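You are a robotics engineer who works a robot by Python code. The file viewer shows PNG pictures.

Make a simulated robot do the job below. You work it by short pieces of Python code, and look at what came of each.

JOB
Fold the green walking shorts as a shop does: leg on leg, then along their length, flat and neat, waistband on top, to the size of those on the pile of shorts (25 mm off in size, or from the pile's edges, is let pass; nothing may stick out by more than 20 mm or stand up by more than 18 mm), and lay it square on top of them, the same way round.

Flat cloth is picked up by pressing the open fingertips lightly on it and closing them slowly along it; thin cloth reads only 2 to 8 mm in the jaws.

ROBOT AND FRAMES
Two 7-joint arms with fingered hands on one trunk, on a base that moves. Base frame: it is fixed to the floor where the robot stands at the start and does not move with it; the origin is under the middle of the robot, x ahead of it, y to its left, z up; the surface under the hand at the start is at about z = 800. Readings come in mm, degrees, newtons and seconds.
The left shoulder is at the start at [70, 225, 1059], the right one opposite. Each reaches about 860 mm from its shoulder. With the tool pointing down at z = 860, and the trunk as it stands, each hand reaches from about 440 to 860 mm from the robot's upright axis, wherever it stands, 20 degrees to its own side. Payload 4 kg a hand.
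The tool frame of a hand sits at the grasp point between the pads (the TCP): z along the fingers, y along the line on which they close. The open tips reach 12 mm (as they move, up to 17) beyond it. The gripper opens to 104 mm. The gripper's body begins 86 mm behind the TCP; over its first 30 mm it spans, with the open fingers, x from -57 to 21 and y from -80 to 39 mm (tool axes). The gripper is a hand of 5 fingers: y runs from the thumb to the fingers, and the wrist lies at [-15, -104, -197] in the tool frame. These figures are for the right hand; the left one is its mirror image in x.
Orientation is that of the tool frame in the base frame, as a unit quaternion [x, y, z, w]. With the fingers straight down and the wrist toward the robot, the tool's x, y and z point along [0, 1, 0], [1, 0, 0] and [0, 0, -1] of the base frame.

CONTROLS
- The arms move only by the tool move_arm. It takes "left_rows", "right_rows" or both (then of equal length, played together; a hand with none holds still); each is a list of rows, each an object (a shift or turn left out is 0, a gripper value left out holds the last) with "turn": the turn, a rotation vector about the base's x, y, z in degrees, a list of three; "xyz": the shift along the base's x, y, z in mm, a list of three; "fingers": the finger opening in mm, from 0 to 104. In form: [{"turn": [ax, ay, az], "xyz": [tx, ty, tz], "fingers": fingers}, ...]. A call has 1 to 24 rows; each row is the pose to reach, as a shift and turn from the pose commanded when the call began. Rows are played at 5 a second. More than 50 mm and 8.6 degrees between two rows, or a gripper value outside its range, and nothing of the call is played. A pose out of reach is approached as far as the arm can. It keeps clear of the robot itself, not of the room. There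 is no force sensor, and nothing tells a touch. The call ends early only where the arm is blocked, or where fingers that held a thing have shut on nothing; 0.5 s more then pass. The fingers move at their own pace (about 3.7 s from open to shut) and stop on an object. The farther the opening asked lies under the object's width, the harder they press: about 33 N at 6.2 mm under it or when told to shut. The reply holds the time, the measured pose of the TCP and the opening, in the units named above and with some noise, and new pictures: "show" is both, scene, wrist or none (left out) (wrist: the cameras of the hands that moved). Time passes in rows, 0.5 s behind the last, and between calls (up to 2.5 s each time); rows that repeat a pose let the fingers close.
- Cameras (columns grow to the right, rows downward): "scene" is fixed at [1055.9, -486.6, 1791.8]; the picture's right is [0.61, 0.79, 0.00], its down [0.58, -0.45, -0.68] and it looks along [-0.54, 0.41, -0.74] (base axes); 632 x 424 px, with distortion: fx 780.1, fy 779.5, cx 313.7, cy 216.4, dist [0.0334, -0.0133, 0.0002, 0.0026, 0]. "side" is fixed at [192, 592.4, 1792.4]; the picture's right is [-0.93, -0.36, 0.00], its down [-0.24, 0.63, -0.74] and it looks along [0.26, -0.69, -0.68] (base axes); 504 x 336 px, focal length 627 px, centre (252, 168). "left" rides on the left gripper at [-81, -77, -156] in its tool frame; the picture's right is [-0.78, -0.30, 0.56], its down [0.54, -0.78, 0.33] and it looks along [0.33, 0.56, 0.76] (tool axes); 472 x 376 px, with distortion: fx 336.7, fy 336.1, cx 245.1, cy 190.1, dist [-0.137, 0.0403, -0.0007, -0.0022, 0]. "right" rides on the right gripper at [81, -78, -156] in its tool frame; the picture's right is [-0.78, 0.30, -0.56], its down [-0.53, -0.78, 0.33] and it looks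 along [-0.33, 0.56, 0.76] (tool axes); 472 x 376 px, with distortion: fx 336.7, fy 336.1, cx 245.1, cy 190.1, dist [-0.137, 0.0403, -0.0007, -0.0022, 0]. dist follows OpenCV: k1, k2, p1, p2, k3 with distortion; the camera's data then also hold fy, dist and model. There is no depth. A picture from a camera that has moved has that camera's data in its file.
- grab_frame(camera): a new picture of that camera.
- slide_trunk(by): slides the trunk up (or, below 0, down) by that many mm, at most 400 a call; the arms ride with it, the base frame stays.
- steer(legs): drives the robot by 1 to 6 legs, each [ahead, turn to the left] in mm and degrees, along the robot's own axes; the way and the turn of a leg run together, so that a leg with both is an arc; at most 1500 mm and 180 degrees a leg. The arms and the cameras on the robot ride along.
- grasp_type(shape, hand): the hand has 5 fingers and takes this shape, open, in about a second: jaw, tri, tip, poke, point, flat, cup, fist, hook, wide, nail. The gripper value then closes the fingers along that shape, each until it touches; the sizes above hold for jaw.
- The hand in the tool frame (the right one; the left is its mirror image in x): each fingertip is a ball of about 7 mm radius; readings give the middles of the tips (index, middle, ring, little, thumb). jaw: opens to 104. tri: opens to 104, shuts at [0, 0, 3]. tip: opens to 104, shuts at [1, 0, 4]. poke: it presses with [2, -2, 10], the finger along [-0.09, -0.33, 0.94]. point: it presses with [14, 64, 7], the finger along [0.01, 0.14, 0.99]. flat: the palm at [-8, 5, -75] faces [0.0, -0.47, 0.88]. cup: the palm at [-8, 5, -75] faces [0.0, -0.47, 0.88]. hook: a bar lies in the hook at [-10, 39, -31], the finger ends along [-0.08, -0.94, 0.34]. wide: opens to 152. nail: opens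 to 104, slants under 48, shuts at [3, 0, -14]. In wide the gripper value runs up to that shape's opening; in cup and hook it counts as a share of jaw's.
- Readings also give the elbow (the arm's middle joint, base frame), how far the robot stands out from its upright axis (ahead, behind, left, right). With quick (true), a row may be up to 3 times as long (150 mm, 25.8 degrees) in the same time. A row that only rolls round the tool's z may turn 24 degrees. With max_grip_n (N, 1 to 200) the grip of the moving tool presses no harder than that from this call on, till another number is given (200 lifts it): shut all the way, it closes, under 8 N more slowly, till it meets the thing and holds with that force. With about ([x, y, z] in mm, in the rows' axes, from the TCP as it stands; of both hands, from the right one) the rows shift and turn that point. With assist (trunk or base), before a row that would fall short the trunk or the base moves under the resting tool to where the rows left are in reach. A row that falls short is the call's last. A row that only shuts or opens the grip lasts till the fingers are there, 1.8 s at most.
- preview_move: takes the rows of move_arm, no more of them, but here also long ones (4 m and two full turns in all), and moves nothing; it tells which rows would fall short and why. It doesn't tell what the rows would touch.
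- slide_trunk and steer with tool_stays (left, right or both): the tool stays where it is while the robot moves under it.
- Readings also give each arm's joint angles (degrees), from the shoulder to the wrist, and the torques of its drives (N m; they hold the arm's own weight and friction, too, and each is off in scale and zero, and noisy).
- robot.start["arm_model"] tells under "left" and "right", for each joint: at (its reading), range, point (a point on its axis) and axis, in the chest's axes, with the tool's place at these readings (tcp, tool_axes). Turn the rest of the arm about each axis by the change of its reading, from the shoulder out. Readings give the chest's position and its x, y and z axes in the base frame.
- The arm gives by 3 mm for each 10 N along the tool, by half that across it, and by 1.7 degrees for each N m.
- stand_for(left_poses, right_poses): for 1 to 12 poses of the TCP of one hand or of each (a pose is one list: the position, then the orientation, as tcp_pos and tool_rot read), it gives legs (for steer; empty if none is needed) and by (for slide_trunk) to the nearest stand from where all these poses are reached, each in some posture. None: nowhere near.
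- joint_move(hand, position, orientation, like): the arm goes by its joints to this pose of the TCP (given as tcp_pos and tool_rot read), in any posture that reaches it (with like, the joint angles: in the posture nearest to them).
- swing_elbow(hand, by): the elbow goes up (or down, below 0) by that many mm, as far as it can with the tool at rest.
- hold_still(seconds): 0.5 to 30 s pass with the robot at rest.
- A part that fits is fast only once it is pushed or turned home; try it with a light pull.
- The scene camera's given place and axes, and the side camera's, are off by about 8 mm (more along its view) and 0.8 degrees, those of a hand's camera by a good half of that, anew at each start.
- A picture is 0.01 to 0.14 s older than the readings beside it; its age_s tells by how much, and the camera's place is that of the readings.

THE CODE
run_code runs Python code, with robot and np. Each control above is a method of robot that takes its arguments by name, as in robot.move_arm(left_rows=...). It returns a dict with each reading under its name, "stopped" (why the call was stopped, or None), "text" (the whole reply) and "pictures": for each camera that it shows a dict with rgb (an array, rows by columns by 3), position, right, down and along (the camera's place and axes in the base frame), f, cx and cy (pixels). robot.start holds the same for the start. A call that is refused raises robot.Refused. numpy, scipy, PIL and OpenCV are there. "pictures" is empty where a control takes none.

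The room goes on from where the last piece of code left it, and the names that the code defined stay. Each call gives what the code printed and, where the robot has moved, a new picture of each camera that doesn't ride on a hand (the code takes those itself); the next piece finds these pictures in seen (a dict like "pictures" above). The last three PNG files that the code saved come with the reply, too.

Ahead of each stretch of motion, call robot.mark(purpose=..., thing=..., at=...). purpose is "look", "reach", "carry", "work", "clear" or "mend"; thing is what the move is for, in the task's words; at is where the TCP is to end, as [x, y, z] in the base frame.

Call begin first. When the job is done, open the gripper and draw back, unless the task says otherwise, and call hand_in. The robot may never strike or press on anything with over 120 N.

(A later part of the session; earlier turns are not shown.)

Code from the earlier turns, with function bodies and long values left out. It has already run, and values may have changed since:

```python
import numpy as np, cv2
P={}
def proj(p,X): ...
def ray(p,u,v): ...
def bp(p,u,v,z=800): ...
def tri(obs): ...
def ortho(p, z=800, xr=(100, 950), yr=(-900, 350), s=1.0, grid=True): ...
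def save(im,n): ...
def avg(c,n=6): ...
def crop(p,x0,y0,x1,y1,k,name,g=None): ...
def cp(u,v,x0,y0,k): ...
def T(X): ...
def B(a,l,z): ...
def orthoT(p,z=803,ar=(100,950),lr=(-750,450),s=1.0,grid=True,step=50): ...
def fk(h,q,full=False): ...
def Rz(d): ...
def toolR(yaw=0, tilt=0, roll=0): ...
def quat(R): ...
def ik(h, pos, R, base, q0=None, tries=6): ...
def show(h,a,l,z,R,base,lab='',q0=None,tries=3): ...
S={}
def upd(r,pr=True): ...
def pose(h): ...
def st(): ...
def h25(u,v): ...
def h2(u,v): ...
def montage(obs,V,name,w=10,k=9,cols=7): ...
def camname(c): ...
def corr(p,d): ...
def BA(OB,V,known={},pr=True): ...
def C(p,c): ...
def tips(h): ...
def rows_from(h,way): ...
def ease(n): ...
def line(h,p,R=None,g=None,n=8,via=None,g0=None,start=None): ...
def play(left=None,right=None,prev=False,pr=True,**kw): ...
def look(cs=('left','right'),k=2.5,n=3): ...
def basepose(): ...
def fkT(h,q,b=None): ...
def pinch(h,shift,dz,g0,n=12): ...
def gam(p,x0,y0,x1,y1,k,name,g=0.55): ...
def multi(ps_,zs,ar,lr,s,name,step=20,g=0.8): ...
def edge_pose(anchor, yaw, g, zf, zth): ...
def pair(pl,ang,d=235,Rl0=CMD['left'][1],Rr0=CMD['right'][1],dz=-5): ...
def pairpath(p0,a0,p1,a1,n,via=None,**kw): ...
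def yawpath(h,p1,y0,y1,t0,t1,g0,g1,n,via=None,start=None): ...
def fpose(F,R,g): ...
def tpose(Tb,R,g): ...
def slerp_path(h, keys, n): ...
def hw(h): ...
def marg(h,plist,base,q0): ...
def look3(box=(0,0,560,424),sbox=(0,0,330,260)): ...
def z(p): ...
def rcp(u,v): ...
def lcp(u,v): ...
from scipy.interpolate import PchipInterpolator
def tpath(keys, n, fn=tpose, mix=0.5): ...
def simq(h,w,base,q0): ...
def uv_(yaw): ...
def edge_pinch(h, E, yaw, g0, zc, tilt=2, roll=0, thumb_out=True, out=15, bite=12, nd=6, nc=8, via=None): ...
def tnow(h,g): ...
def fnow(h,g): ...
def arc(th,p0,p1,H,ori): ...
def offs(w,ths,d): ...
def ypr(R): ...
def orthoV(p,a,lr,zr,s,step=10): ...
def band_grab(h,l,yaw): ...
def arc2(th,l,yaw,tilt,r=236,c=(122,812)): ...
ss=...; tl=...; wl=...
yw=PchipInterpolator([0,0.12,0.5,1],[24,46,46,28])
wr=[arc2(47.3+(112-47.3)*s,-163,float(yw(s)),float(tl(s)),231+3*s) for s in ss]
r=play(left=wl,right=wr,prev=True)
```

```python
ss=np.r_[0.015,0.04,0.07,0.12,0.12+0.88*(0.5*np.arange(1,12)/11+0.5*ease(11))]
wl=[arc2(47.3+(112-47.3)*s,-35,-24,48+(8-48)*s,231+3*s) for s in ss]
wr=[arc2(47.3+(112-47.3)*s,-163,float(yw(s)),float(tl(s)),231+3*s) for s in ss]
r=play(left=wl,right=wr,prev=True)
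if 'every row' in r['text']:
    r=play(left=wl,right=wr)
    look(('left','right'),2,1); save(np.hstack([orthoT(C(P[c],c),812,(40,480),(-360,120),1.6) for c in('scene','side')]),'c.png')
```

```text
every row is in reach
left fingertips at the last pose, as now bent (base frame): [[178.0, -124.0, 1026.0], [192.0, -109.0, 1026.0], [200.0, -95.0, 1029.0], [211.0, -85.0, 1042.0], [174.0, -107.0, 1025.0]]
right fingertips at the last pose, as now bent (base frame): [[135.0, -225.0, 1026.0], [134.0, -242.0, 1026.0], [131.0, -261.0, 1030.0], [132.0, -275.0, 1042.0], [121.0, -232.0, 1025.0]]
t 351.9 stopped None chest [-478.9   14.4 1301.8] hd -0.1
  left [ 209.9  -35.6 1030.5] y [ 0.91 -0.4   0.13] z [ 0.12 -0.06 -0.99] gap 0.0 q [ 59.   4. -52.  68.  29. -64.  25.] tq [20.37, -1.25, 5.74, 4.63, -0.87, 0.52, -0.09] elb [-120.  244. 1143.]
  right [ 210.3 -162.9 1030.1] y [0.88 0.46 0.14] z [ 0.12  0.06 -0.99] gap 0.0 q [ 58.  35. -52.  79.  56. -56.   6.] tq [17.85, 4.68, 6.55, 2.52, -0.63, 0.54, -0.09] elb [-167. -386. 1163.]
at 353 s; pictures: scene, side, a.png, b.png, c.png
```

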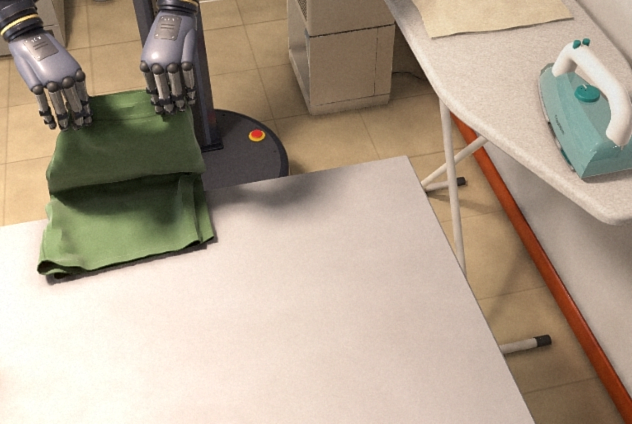

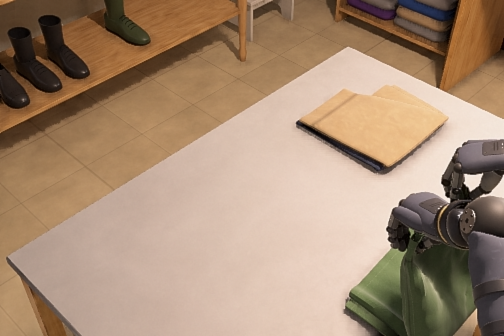

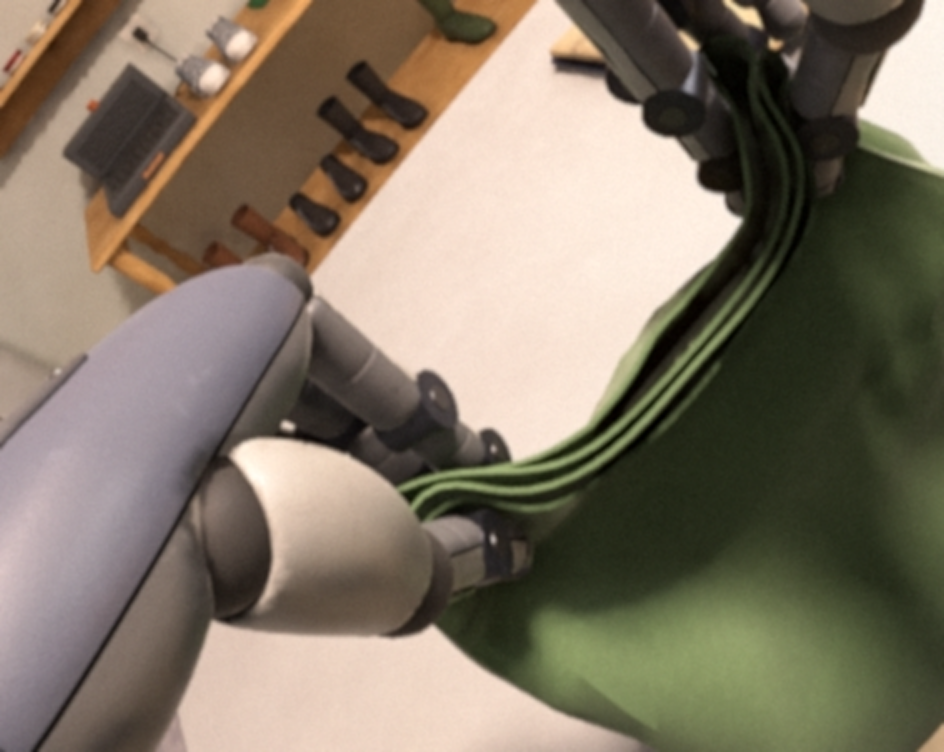

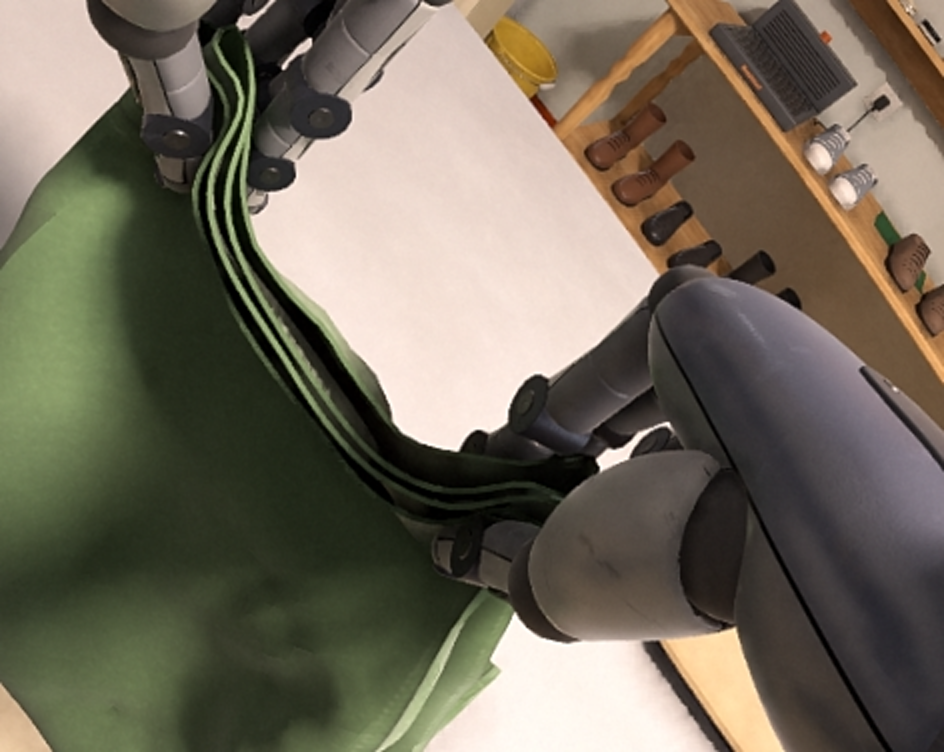

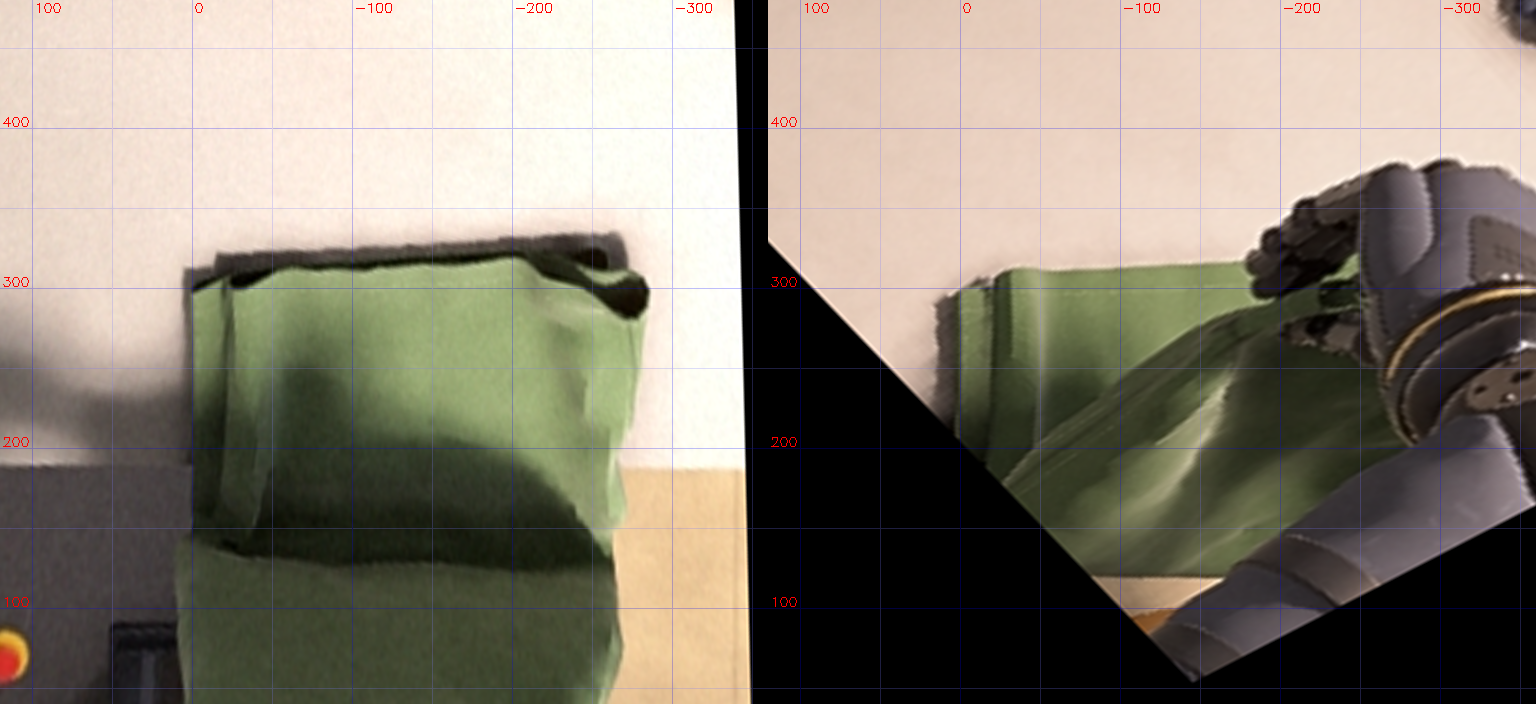

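```python
for b in ((-266,-8,-12,1302),(-280,-12,-15,1302),(-260,14,0,1302)):
    print(b)
    show('left',357,-35,845,toolR(-24,-20,0),b,' end',S['left_joint angles'],1)
    show('right',357,-163,845,toolR(24,-20,0),b,' end',S['right_joint angles'],1)
    show('left',165,-35,818,toolR(-20,62,0),b,' sand',np.array([10,20,-60,90,-100,-50,130.]),1)
    show('right',165,-225,818,toolR(20,62,0),b,' sand',np.array([10,20,-60,90,-100,-50,130.]),1)
    show('right',165,-225,818,toolR(20,62,0),b,' sand',np.array([0,10,0,90,130,-40,-130.]),1)
```

```text
(-266, -8, -12, 1302)
 end left (357, -35, 845) err 0.0 margin 40 [ 57.  17. -71.  58.  50. -65.  30.] elbow [ 131.  217. 1131.]
 end right (357, -163, 845) err 0.0 margin 21 [ 63.  -2. -74.  30.  63. -58.  -4.] elbow [  51. -275. 1157.]
 sand left (165, -35, 818) err 0.0 margin 44 [   6.   24.  -74.   80. -101.  -70.  128.] elbow [-91. 306. 995.]
 sand right (165, -225, 818) err 0.0 margin 14 [  26.   40.  -93.   76. -108.  -63.  158.] elbow [-172. -457. 1061.]
 sand right (165, -225, 818) err 0.0 margin 19 [ -12.   -4.   11.   76.  122.  -55. -132.] elbow [-287. -212.  976.]
(-280, -12, -15, 1302)
 end left (357, -35, 845) err 0.0 margin 43 [ 55.  20. -67.  59.  49. -66.  28.] elbow [ 124.  212. 1126.]
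 end right (357, -163, 845) err 8.3 margin 5 [ 66. -16. -77.   7.  73. -52. -17.] elbow [  35. -218. 1181.]
 sand left (165, -35, 818) err 0.0 margin 43 [   5.   26.  -71.   81. -100.  -70.  129.] elbow [-91. 303. 999.]
 sand right (165, -225, 818) err 0.0 margin 13 [  31.   35.  -98.   72. -106.  -63.  159.] elbow [-178. -453. 1060.]
 sand right (165, -225, 818) err 0.0 margin 18 [  -8.   -5.    8.   72.  122.  -54. -132.] elbow [-290. -218.  973.]
(-260, 14, 0, 1302)
 end left (357, -35, 845) err 0.0 margin 14 [ 60.  -9. -70.  31.  49. -61.  17.] elbow [  94.  169. 1148.]
 end right (357, -163, 845) err 0.0 margin 48 [ 56.  25. -69.  59.  59. -62.   8.] elbow [  68. -332. 1136.]
 sand left (165, -35, 818) err 0.0 margin 38 [  11.   15.  -81.   73. -103.  -63.  129.] elbow [-122.  304.  985.]
 sand right (165, -225, 818) err 0.0 margin 13 [   9.   49.  -76.   80. -111.  -68.  159.] elbow [-151. -449. 1076.]
 sand right (165, -225, 818) err 0.0 margin 17 [ -17.   -6.   27.   80.  124.  -60. -130.] elbow [-271. -188.  982.]
at 353 s; pictures: none, as the robot has not moved
```

```python
r=robot.steer(legs=[[215,-8]],tool_stays='both'); upd(r,True); print(r['stopped'])
CMD={h:pose(h) for h in('left','right')}
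pl=T(CMD['left'][0]); pr_=T(CMD['right'][0]); print(pl,pr_)
wl=slerp_path('left',[(CMD['left'][0],-24,8,0,0),(B(268,-35,985),-22,-4,0,0),(B(322,-35,920),-20,-15,0,0),(B(355,-35,850),-18,-24,0,0)],12)
wr=slerp_path('right',[(CMD['right'][0],28,8,0,0),(B(268,-163,985),24,-4,0,0),(B(324,-163,920),20,-15,0,0),(B(358,-163,850),18,-24,0,0)],12)
r=play(left=wl,right=wr,prev=True)
if 'every row' in r['text']:
    r=play(left=wl,right=wr)
    look(('left','right'),2,1); save(np.hstack([orthoT(C(P[c],c),820,(40,480),(-360,120),1.6) for c in('scene','side')]),'c.png')
```

```text
t 357.8 stopped None chest [-2.6680e+02 -9.0000e-01  1.3025e+03] hd -8.1
  left [ 207.7  -35.7 1029.7] y [ 0.91 -0.4   0.14] z [ 0.13 -0.06 -0.99] gap 0.0 q [ 38.  24. -54. 125.  15. -92.  48.] tq [12.46, 1.55, 5.92, 3.81, -0.97, -0.11, -0.14] elb [  46.  302. 1065.]
  right [ 208.3 -163.9 1030.3] y [0.88 0.45 0.14] z [ 0.12  0.07 -0.99] gap 0.0 q [ 44.  45. -54. 123.  42. -66.  31.] tq [12.46, 5.48, 6.08, 2.35, -0.95, 0.16, -0.16] elb [ -83. -477. 1135.]
None
[ 207.65680868  -35.69999733 1029.7       ] [ 208.31531093 -163.93691235 1030.3       ]
every row is in reach
left fingertips at the last pose, as now bent (base frame): [[311.0, -178.0, 843.0], [322.0, -162.0, 844.0], [331.0, -149.0, 849.0], [346.0, -143.0, 860.0], [306.0, -163.0, 850.0]]
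right fingertips at the last pose, as now bent (base frame): [[271.0, -283.0, 843.0], [267.0, -300.0, 844.0], [264.0, -318.0, 850.0], [269.0, -332.0, 861.0], [257.0, -288.0, 850.0]]
t 361.1 stopped None chest [-2.6660e+02 -8.0000e-01  1.3025e+03] hd -8.1
  left [354.8 -35.6 850.7] y [ 0.87 -0.28 -0.41] z [-0.39  0.12 -0.91] gap 0.0 q [ 52.   2. -50.  46.  34. -74.  23.] tq [18.64, 0.0, 3.39, 4.24, -0.74, -0.16, -0.12] elb [  99.  173. 1110.]
  right [ 358.3 -162.2  850.8] y [ 0.87  0.28 -0.41] z [-0.39 -0.12 -0.91] gap 0.0 q [ 60.   2. -62.  34.  52. -66.   2.] tq [18.99, 1.84, 2.05, 3.08, -0.79, 0.19, -0.17] elb [  60. -269. 1147.]
at 361 s; pictures: scene, side, a.png, b.png, c.png
```

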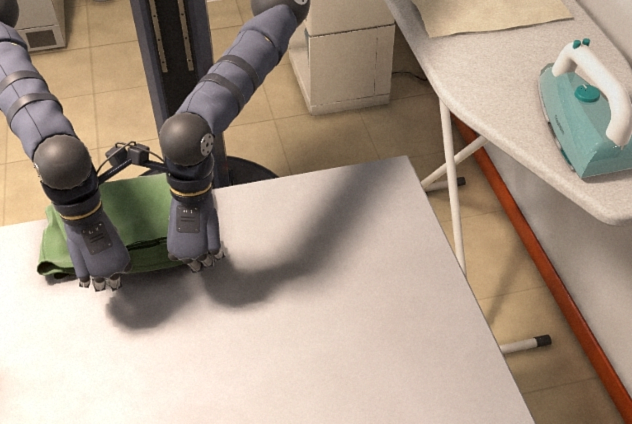

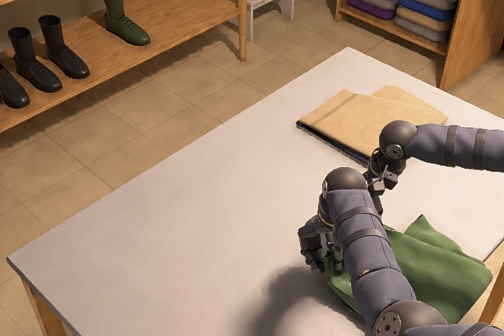

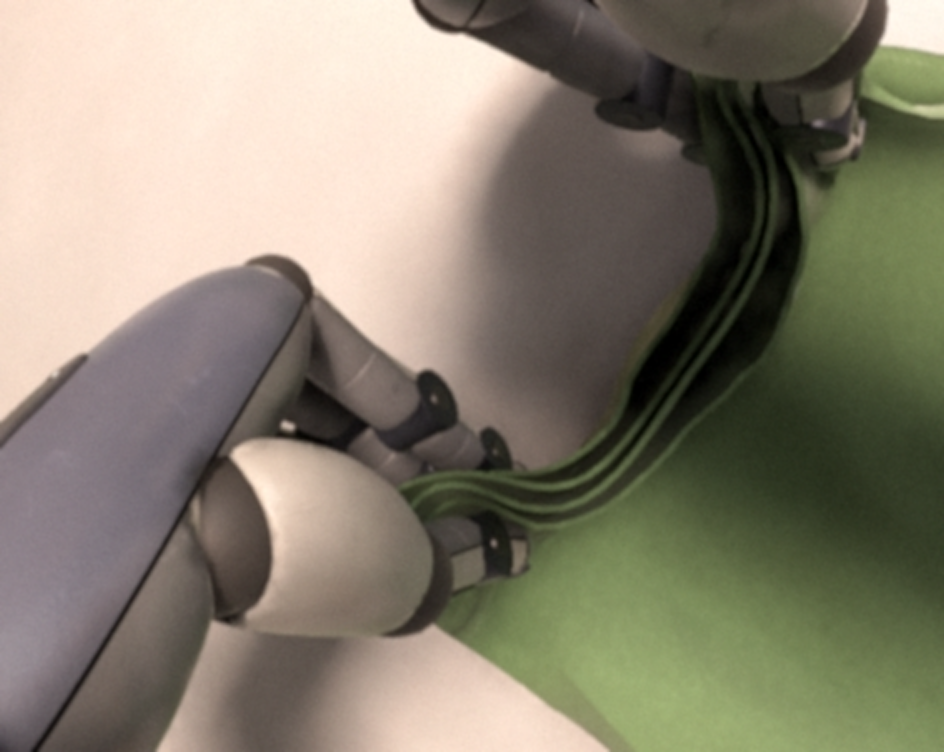

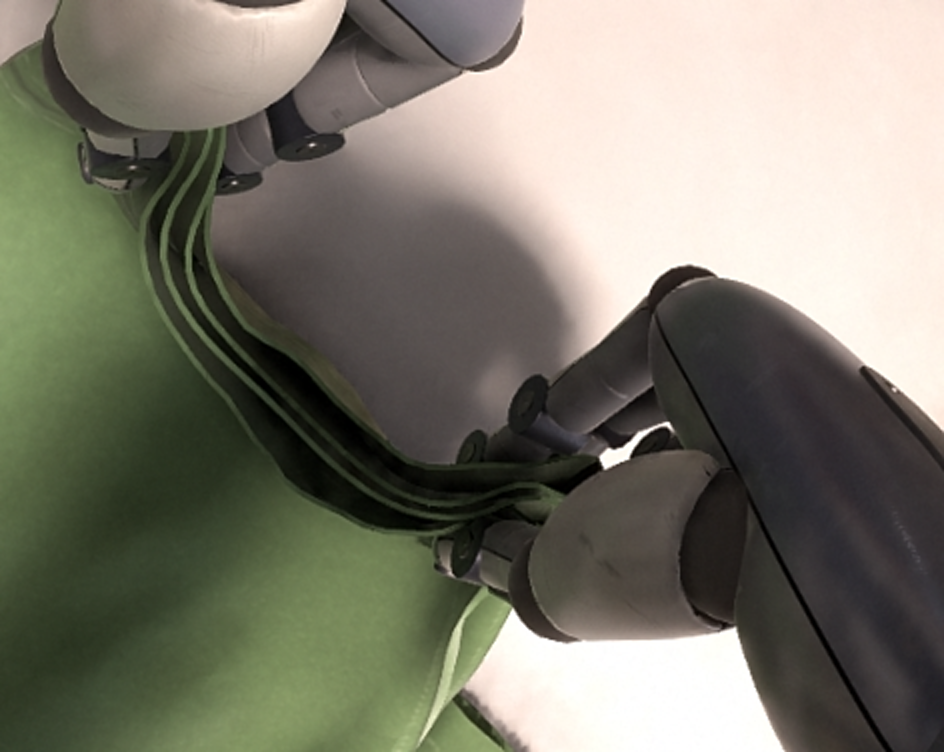

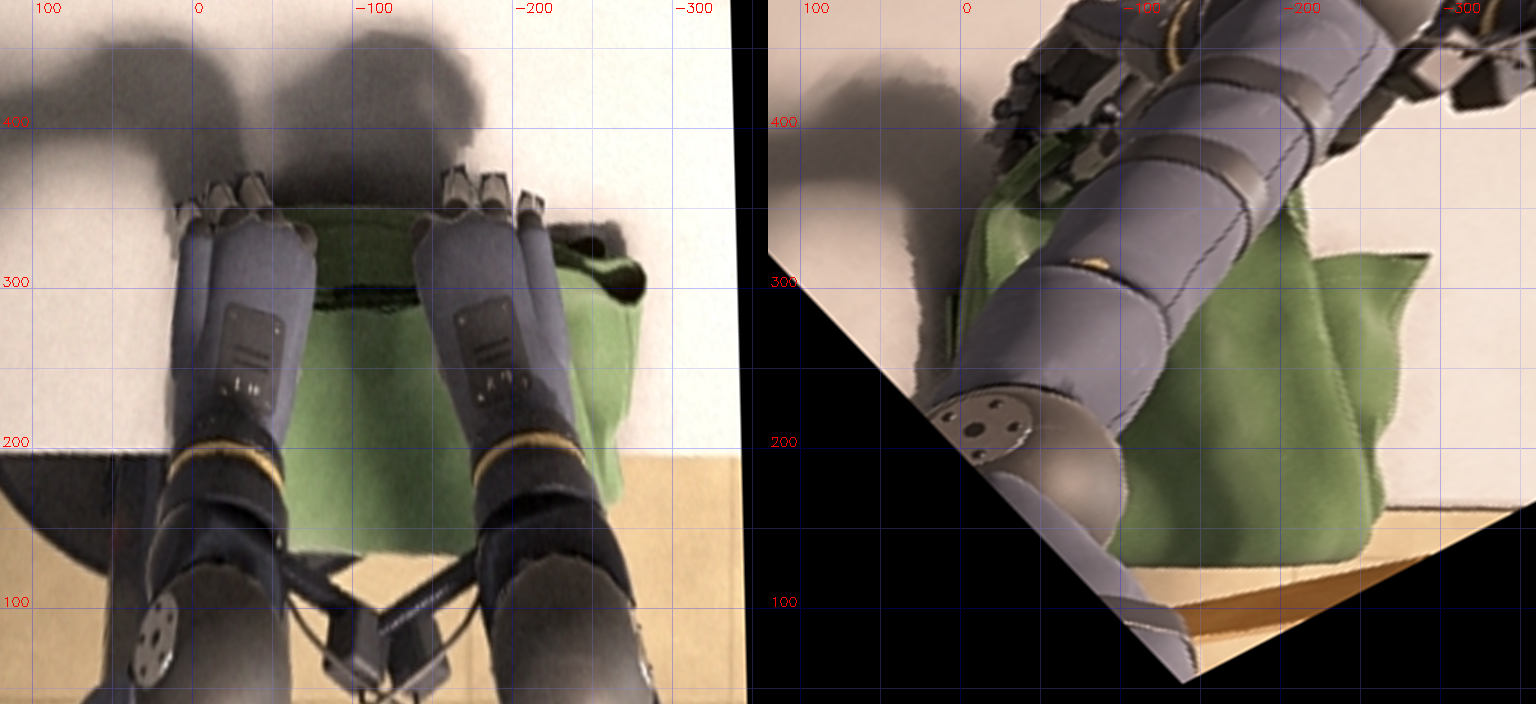

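```python
print(np.round(T(P['left']['position'])),np.round(T(P['right']['position'])))
wl=slerp_path('left',[(CMD['left'][0],-18,-24,0,0),(B(361,-34,839),-23,-21,0,0)],3)
wr=slerp_path('right',[(CMD['right'][0],18,-24,0,0),(B(364,-164,839),23,-21,0,0)],3)
wl+=slerp_path('left',[(B(361,-34,839),-23,-21,0,0),(B(370,-32,839),-26,-19,0,26),(B(392,-22,856),-30,-12,0,40),(B(385,15,905),-36,0,0,46)],13)
wr+=slerp_path('right',[(B(364,-164,839),23,-21,0,0),(B(373,-166,839),26,-19,0,26),(B(395,-176,856),30,-12,0,40),(B(385,-215,905),36,0,0,46)],13)
r=play(left=wl,right=wr,prev=True)
if 'every row' in r['text']:
    robot.mark(purpose='clear',thing='green walking shorts',at=list(wr[-1][0]))
    r=play(left=wl,right=wr)
    look(('left','right'),2,2); save(np.hstack([orthoT(C(P[c],c),820,(40,480),(-360,120),1.6) for c in('scene','side')]),'c.png')
```

```text
[ 323. -111. 1026.] [ 327.  -88. 1024.]
every row is in reach
left fingertips at the last pose, as now bent (base frame): [[357.0, -145.0, 900.0], [373.0, -133.0, 900.0], [384.0, -122.0, 904.0], [398.0, -116.0, 917.0], [356.0, -128.0, 901.0]]
right fingertips at the last pose, as now bent (base frame): [[276.0, -340.0, 900.0], [277.0, -357.0, 900.0], [277.0, -375.0, 905.0], [281.0, -389.0, 917.0], [263.0, -349.0, 901.0]]
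t 365.2 stopped None chest [-2.6730e+02 -8.0000e-01  1.3031e+03] hd -8.1
  left [385.   15.4 905.5] y [ 0.81 -0.59  0.  ] z [ 0.  0. -1.] gap 45.5 q [ 44.  22. -47.  76.  39. -59.   8.] tq [17.96, 0.11, 5.8, 4.77, -0.14, 0.82, 0.03] elb [  73.  289. 1088.]
  right [ 384.7 -214.9  905.5] y [ 0.81  0.59 -0.  ] z [ 0. -0. -1.] gap 45.1 q [ 54.  22. -54.  59.  64. -53. -22.] tq [18.54, 0.95, 5.01, 4.04, 0.22, 0.73, -0.09] elb [  12. -375. 1127.]
at 365 s; pictures: scene, side, a.png, b.png, c.png
```

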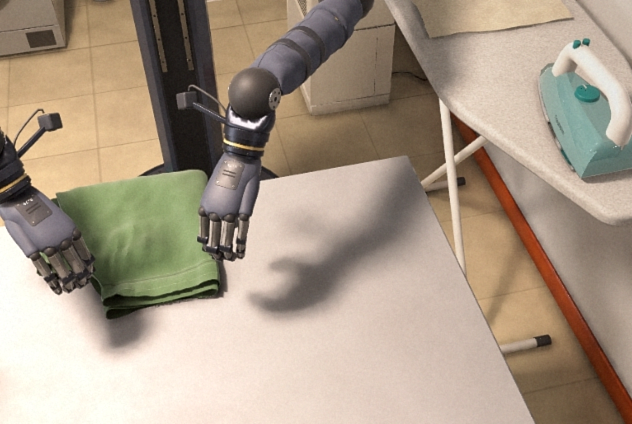

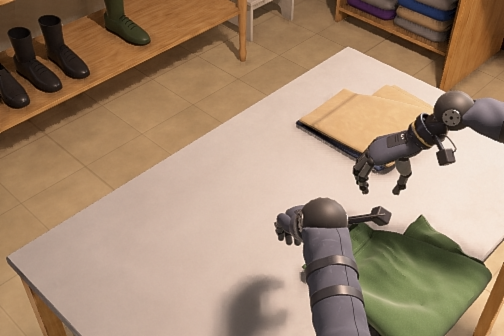

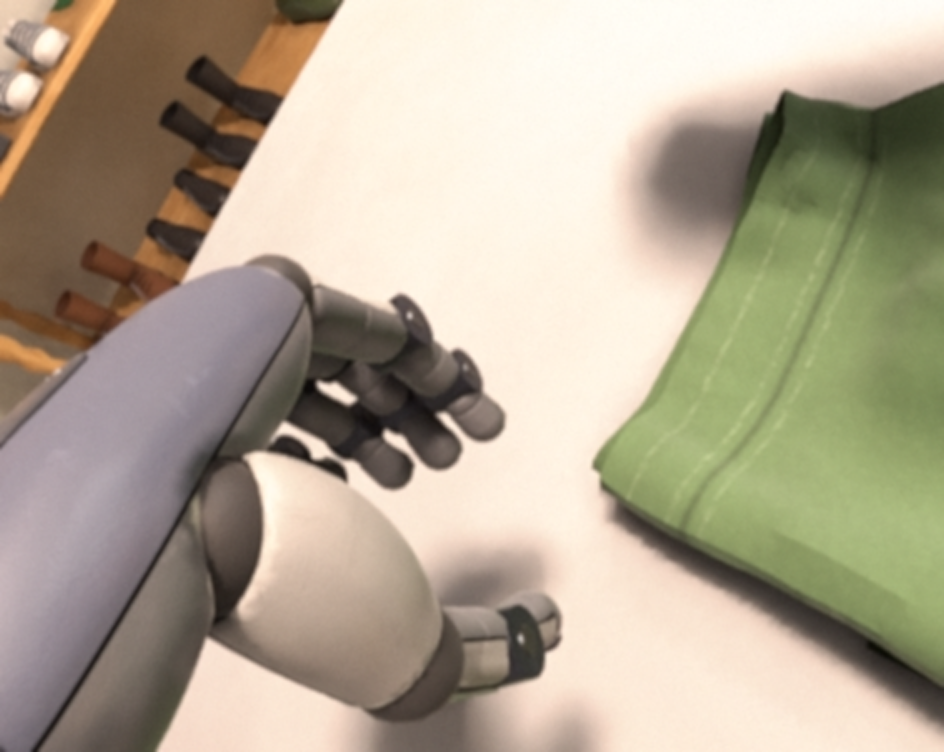

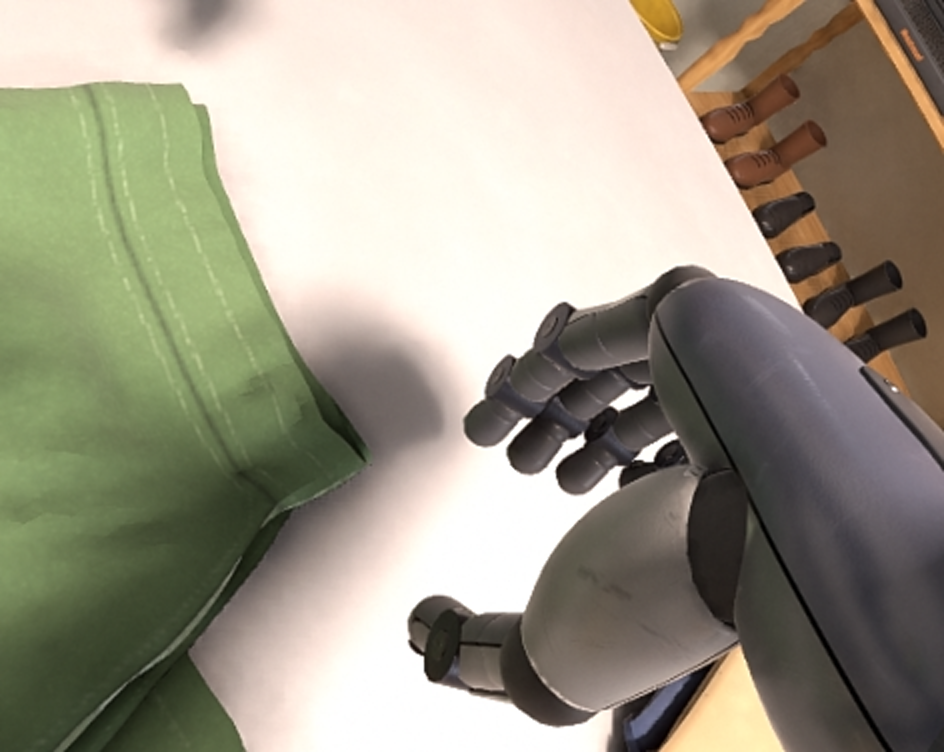

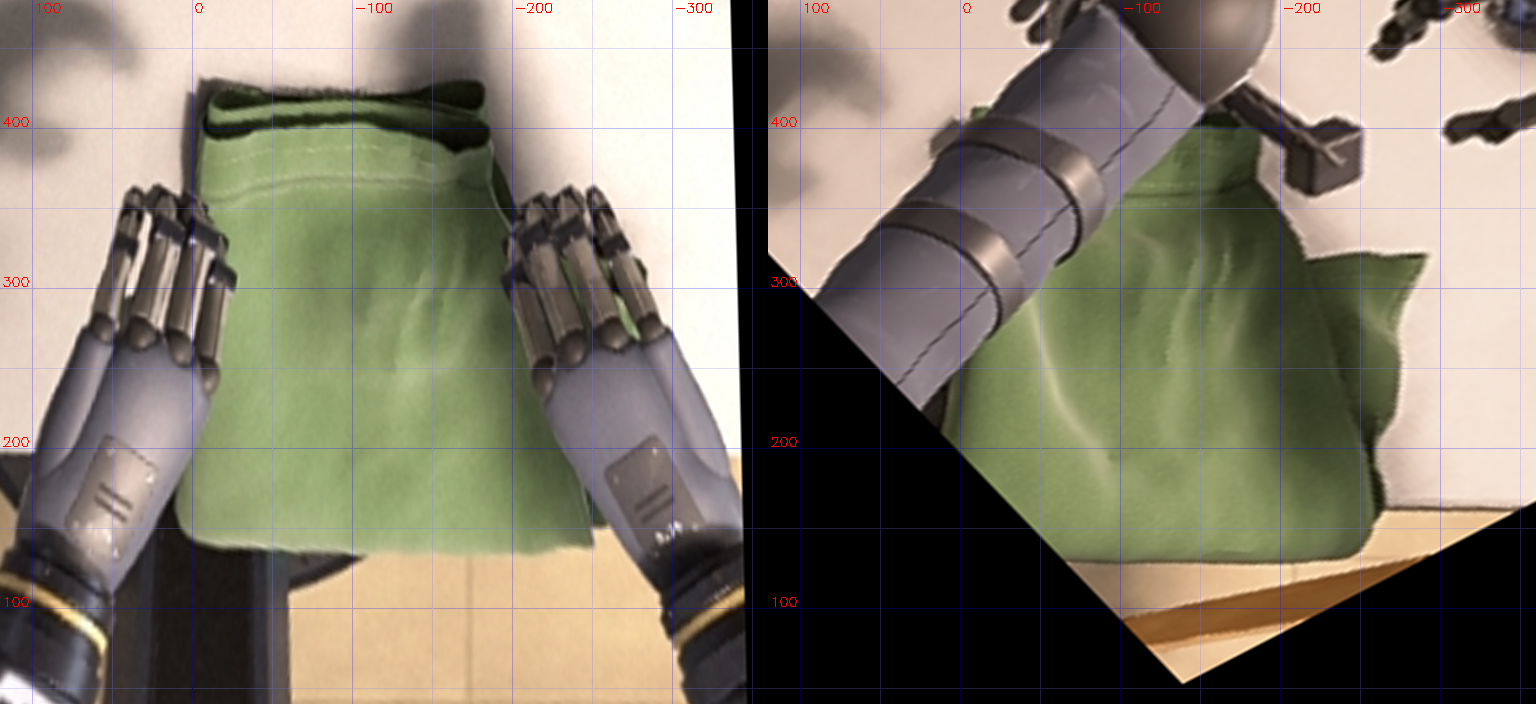

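```python
for c in P: P[c]=avg(c,4)
rc=C(P['right'],'right'); lc=C(P['left'],'left'); sc=C(P['scene'],'scene'); sd=C(P['side'],'side')
multi([lc,rc,sc],[803,818],(330,450),(-220,30),2.2,'a.png',step=10)
gam(P['scene'],40,160,250,330,6,'b.png',0.7)
multi([sd],[826],(420,760),(-700,-320),3,'c.png')
```

```text
at 365 s; pictures: a.png, b.png, c.png
```

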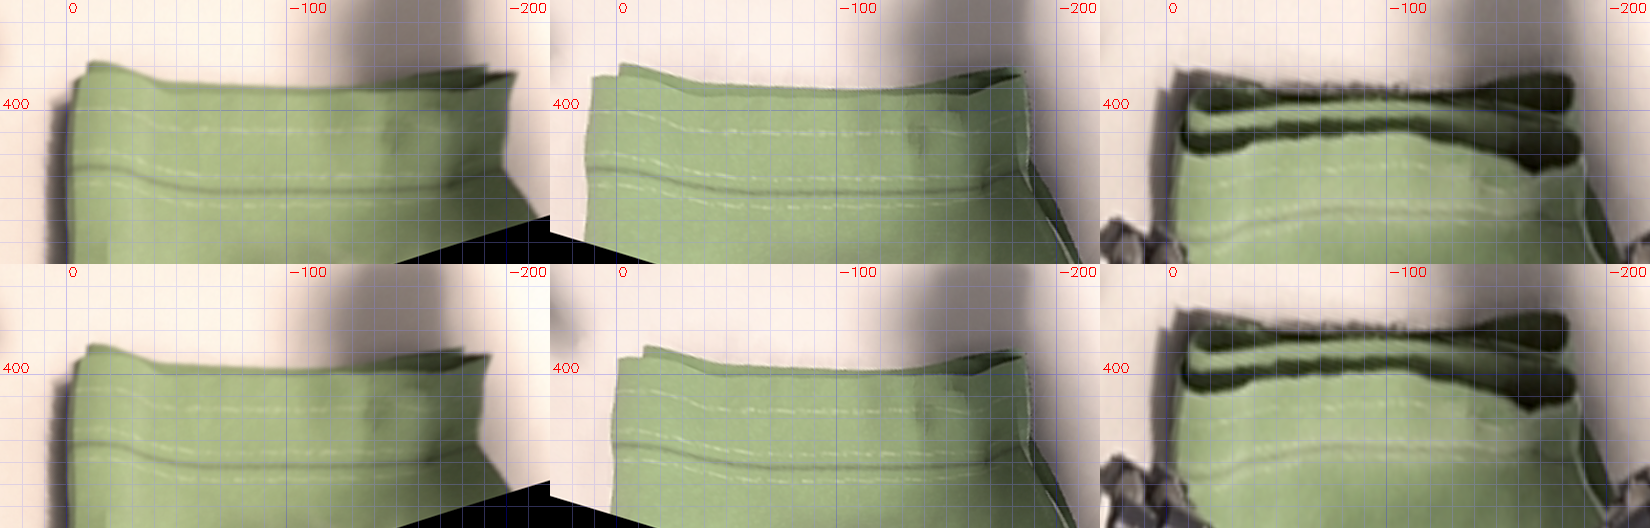

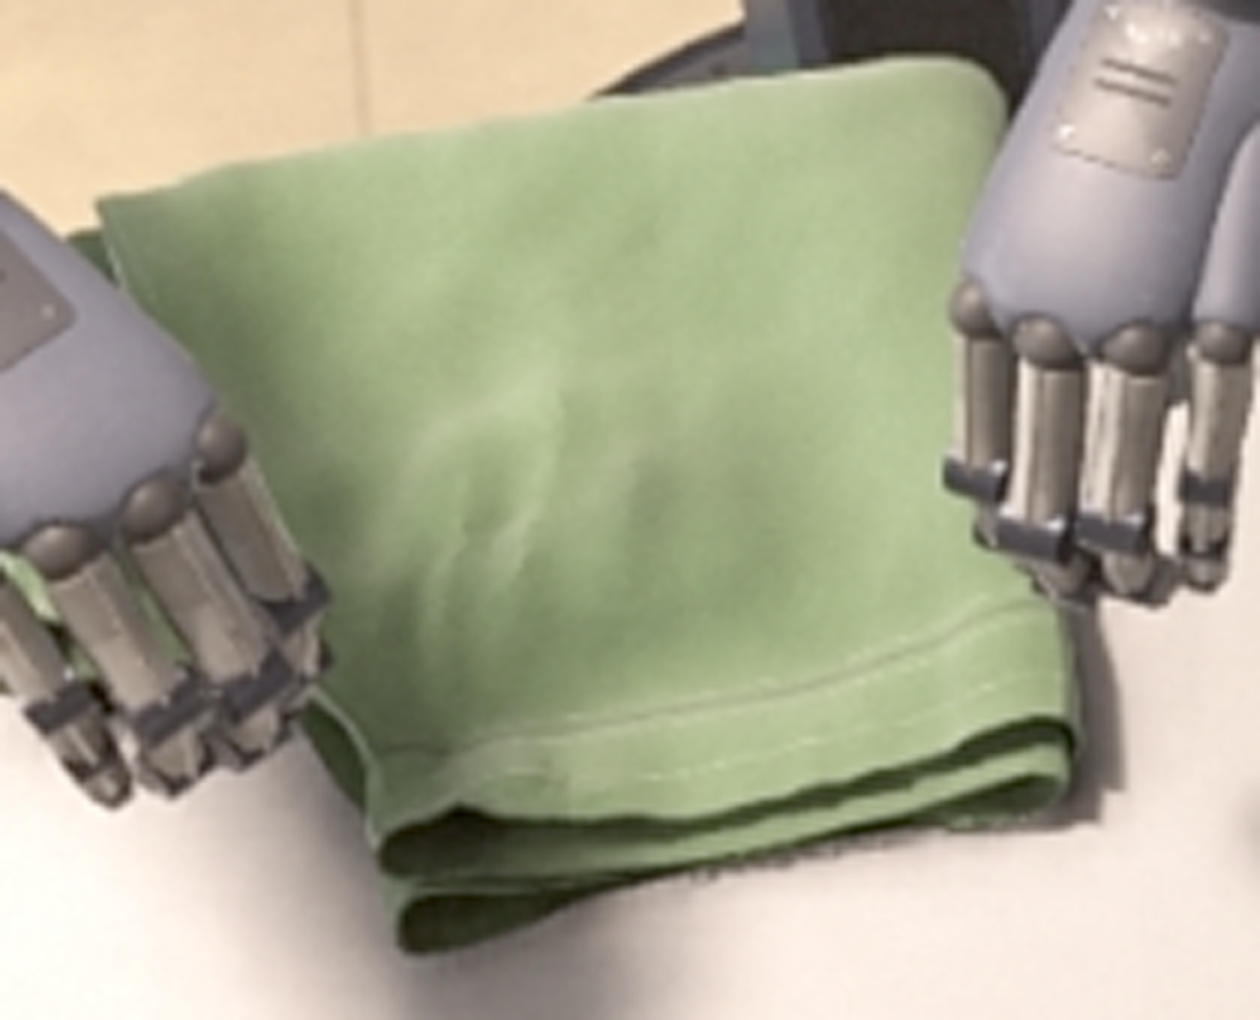

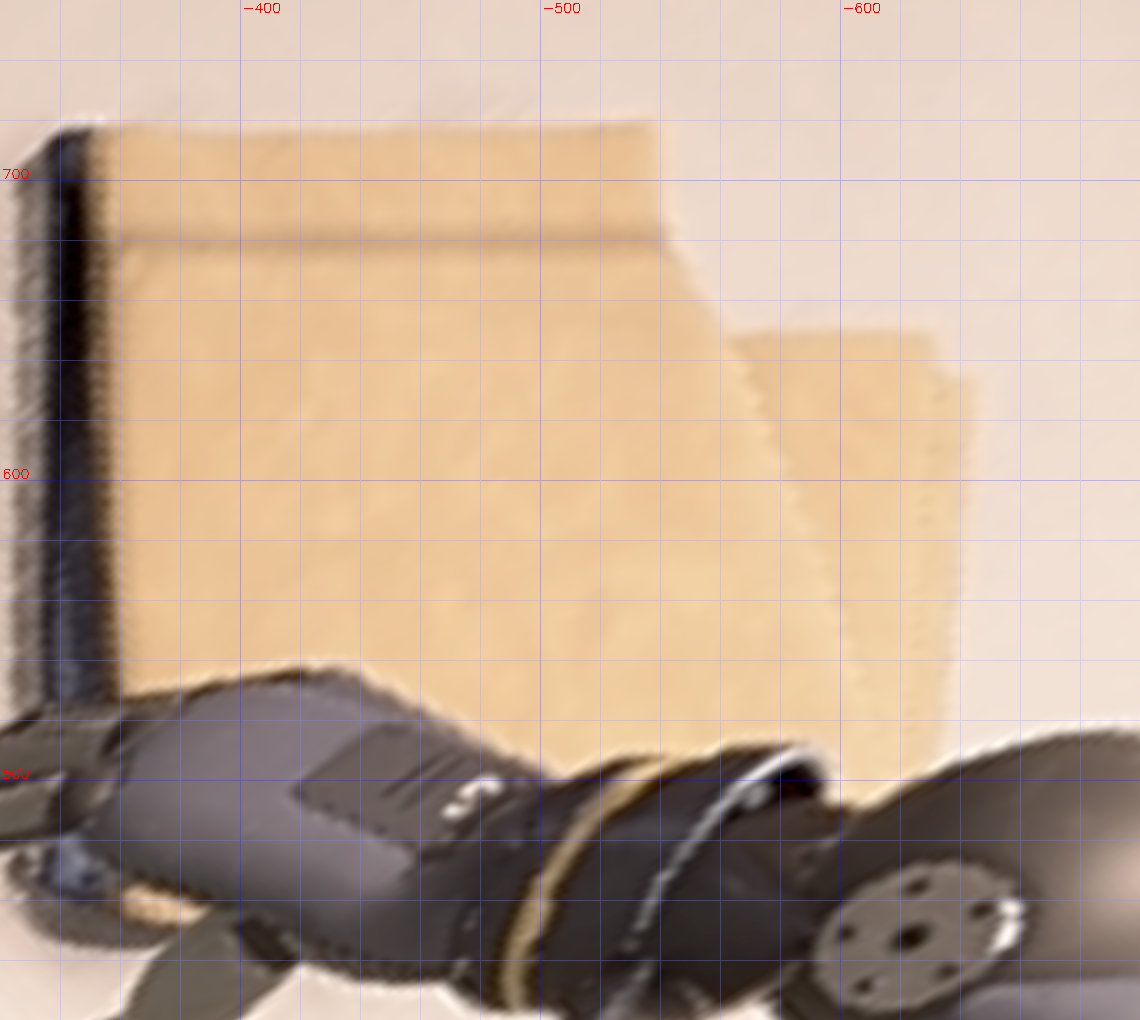

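```python
robot.mark(purpose='work',thing='green walking shorts (press flat)',at=list(B(300,-180,750)))
for h in('left','right'):
    r=robot.grasp_type(shape='flat',hand=h); upd(r,False)
st(); print(S['left_fingertips'],S['right_fingertips'],S['left_shape'])
look(('right','scene'),2,1)
```

```text
t 367.1 stopped None chest [-2.6700e+02 -9.0000e-01  1.3031e+03] hd -8.1
  left [385.2  15.3 905.3] y [ 0.81 -0.59  0.  ] z [ 0.  0. -1.] gap 0.0 q [ 44.  22. -47.  76.  39. -59.   8.] tq [17.48, 0.88, 5.81, 5.08, -0.11, 0.93, 0.01] elb [  73.  289. 1088.]
  right [ 385.4 -214.9  906. ] y [ 0.81  0.59 -0.  ] z [ 0. -0. -1.] gap 95.8 q [ 54.  22. -54.  59.  64. -53. -22.] tq [18.26, 1.3, 4.74, 4.89, 0.19, 0.8, -0.01] elb [  12. -375. 1127.]
[[-11.9, 97.2, -24.9], [11.5, 105.7, -19.3], [32.8, 98.4, -24.6], [55.2, 75.5, -36.9], [-40.7, 57.7, -46.7]] [[11.1, 91.8, -19.6], [-9.7, 98.8, -11.7], [-33.1, 91.2, -16.2], [-53.9, 71.2, -32.6], [47.6, 51.9, -45.3]] flat
at 367 s; pictures: scene, side, a.png, b.png
```

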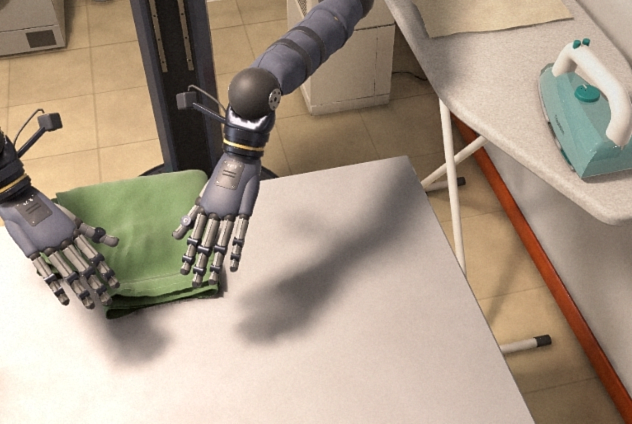

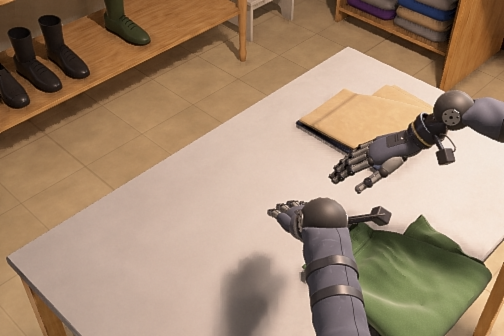

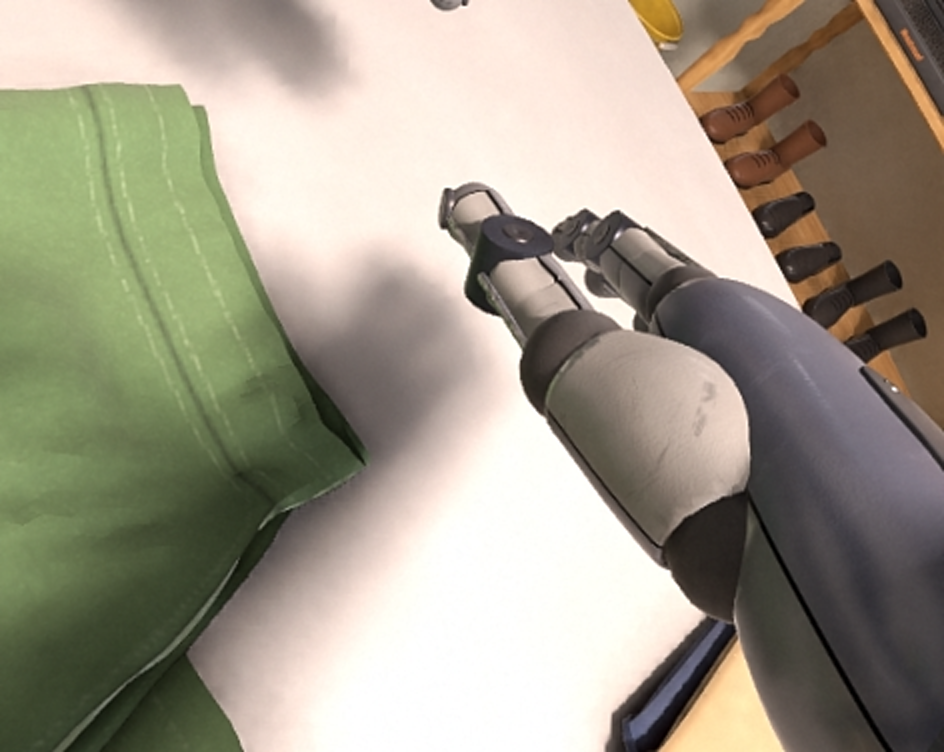

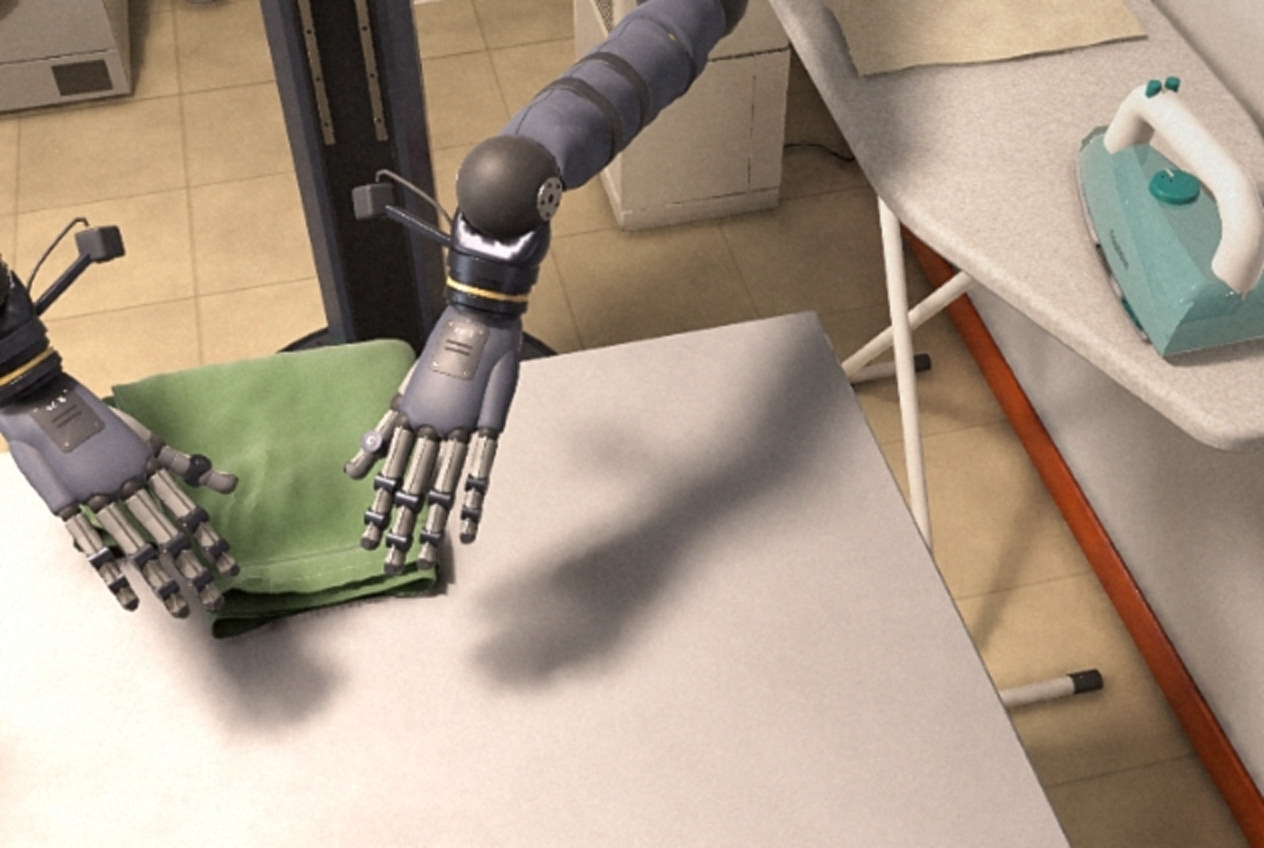

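```python
def flatpose(h,tip,yaw,tilt,zplane,roll=0):
    # pose with the middle fingertip over tip=(a,l), undersides of the fingertips at zplane
    R=toolR(yaw,tilt,roll); m=np.array([11.5 if h=='left' else -11.5,105.7,-19.3])
    return B(tip[0],tip[1],zplane+7)-R@m,R,None
def go(h,keys,n):
    # keys: list of (pos,R,None) after the present pose
    return slerp_path(h,[(CMD[h][0],*ypr(CMD[h][1]),-1)]+[(p,*ypr(R),-1) for p,R,_ in keys],n)
wl=go('left',[flatpose('left',(410,-14),-7,27,870),flatpose('left',(405,-14),-6,28,815)],12)
wr=go('right',[flatpose('right',(410,-172),19,27,870),flatpose('right',(405,-172),18,28,815)],12)
print(np.round(T(wl[-1][0]),1),np.round(T(wr[-1][0]),1))
r=play(left=wl,right=wr,prev=True)
if 'every row' in r['text']:
    r=play(left=wl,right=wr); print(S['left_fingertips'],S['right_fingertips'])
    look(('left','right'),2,1); gam(P['scene'],0,100,300,350,4,'c.png',0.8)
```

```text
[320.  -16.6 755.3] [ 321.3 -187.1  755.3]
every row is in reach
left fingertips at the last pose, as now bent (base frame): [[347.0, -186.0, 823.0], [367.0, -171.0, 822.0], [370.0, -148.0, 823.0], [358.0, -116.0, 824.0], [293.0, -190.0, 824.0]]
right fingertips at the last pose, as now bent (base frame): [[296.0, -293.0, 816.0], [303.0, -314.0, 813.0], [293.0, -336.0, 813.0], [266.0, -355.0, 817.0], [253.0, -253.0, 820.0]]
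t 370.5 stopped None chest [-2.6720e+02 -9.0000e-01  1.3026e+03] hd -8.1
  left [320.1 -16.7 755.7] y [ 0.88 -0.09  0.47] z [ 0.47 -0.05 -0.88] gap 0.0 q [ 12.   4. -38.  67. -57. -35.  82.] tq [10.54, -2.72, 1.88, 6.62, -0.58, 0.24, 0.0] elb [-82. 213. 983.]
  right [ 321.9 -187.   755.4] y [0.84 0.28 0.47] z [ 0.45  0.15 -0.88] gap 95.8 q [ 20.  18. -42.  62.  24.  -4.   5.] tq [12.35, 1.35, 1.79, 5.47, -0.06, 1.16, 0.01] elb [-120. -340. 1010.]
[[-11.3, 97.4, -23.4], [11.5, 105.7, -19.3], [32.8, 98.4, -24.6], [55.2, 75.5, -36.9], [-39.4, 58.0, -47.8]] [[12.1, 96.0, -24.6], [-10.9, 105.3, -20.8], [-33.4, 97.8, -24.7], [-55.2, 75.3, -37.1], [40.6, 57.3, -47.1]]
at 370 s; pictures: scene, side, a.png, b.png, c.png
```

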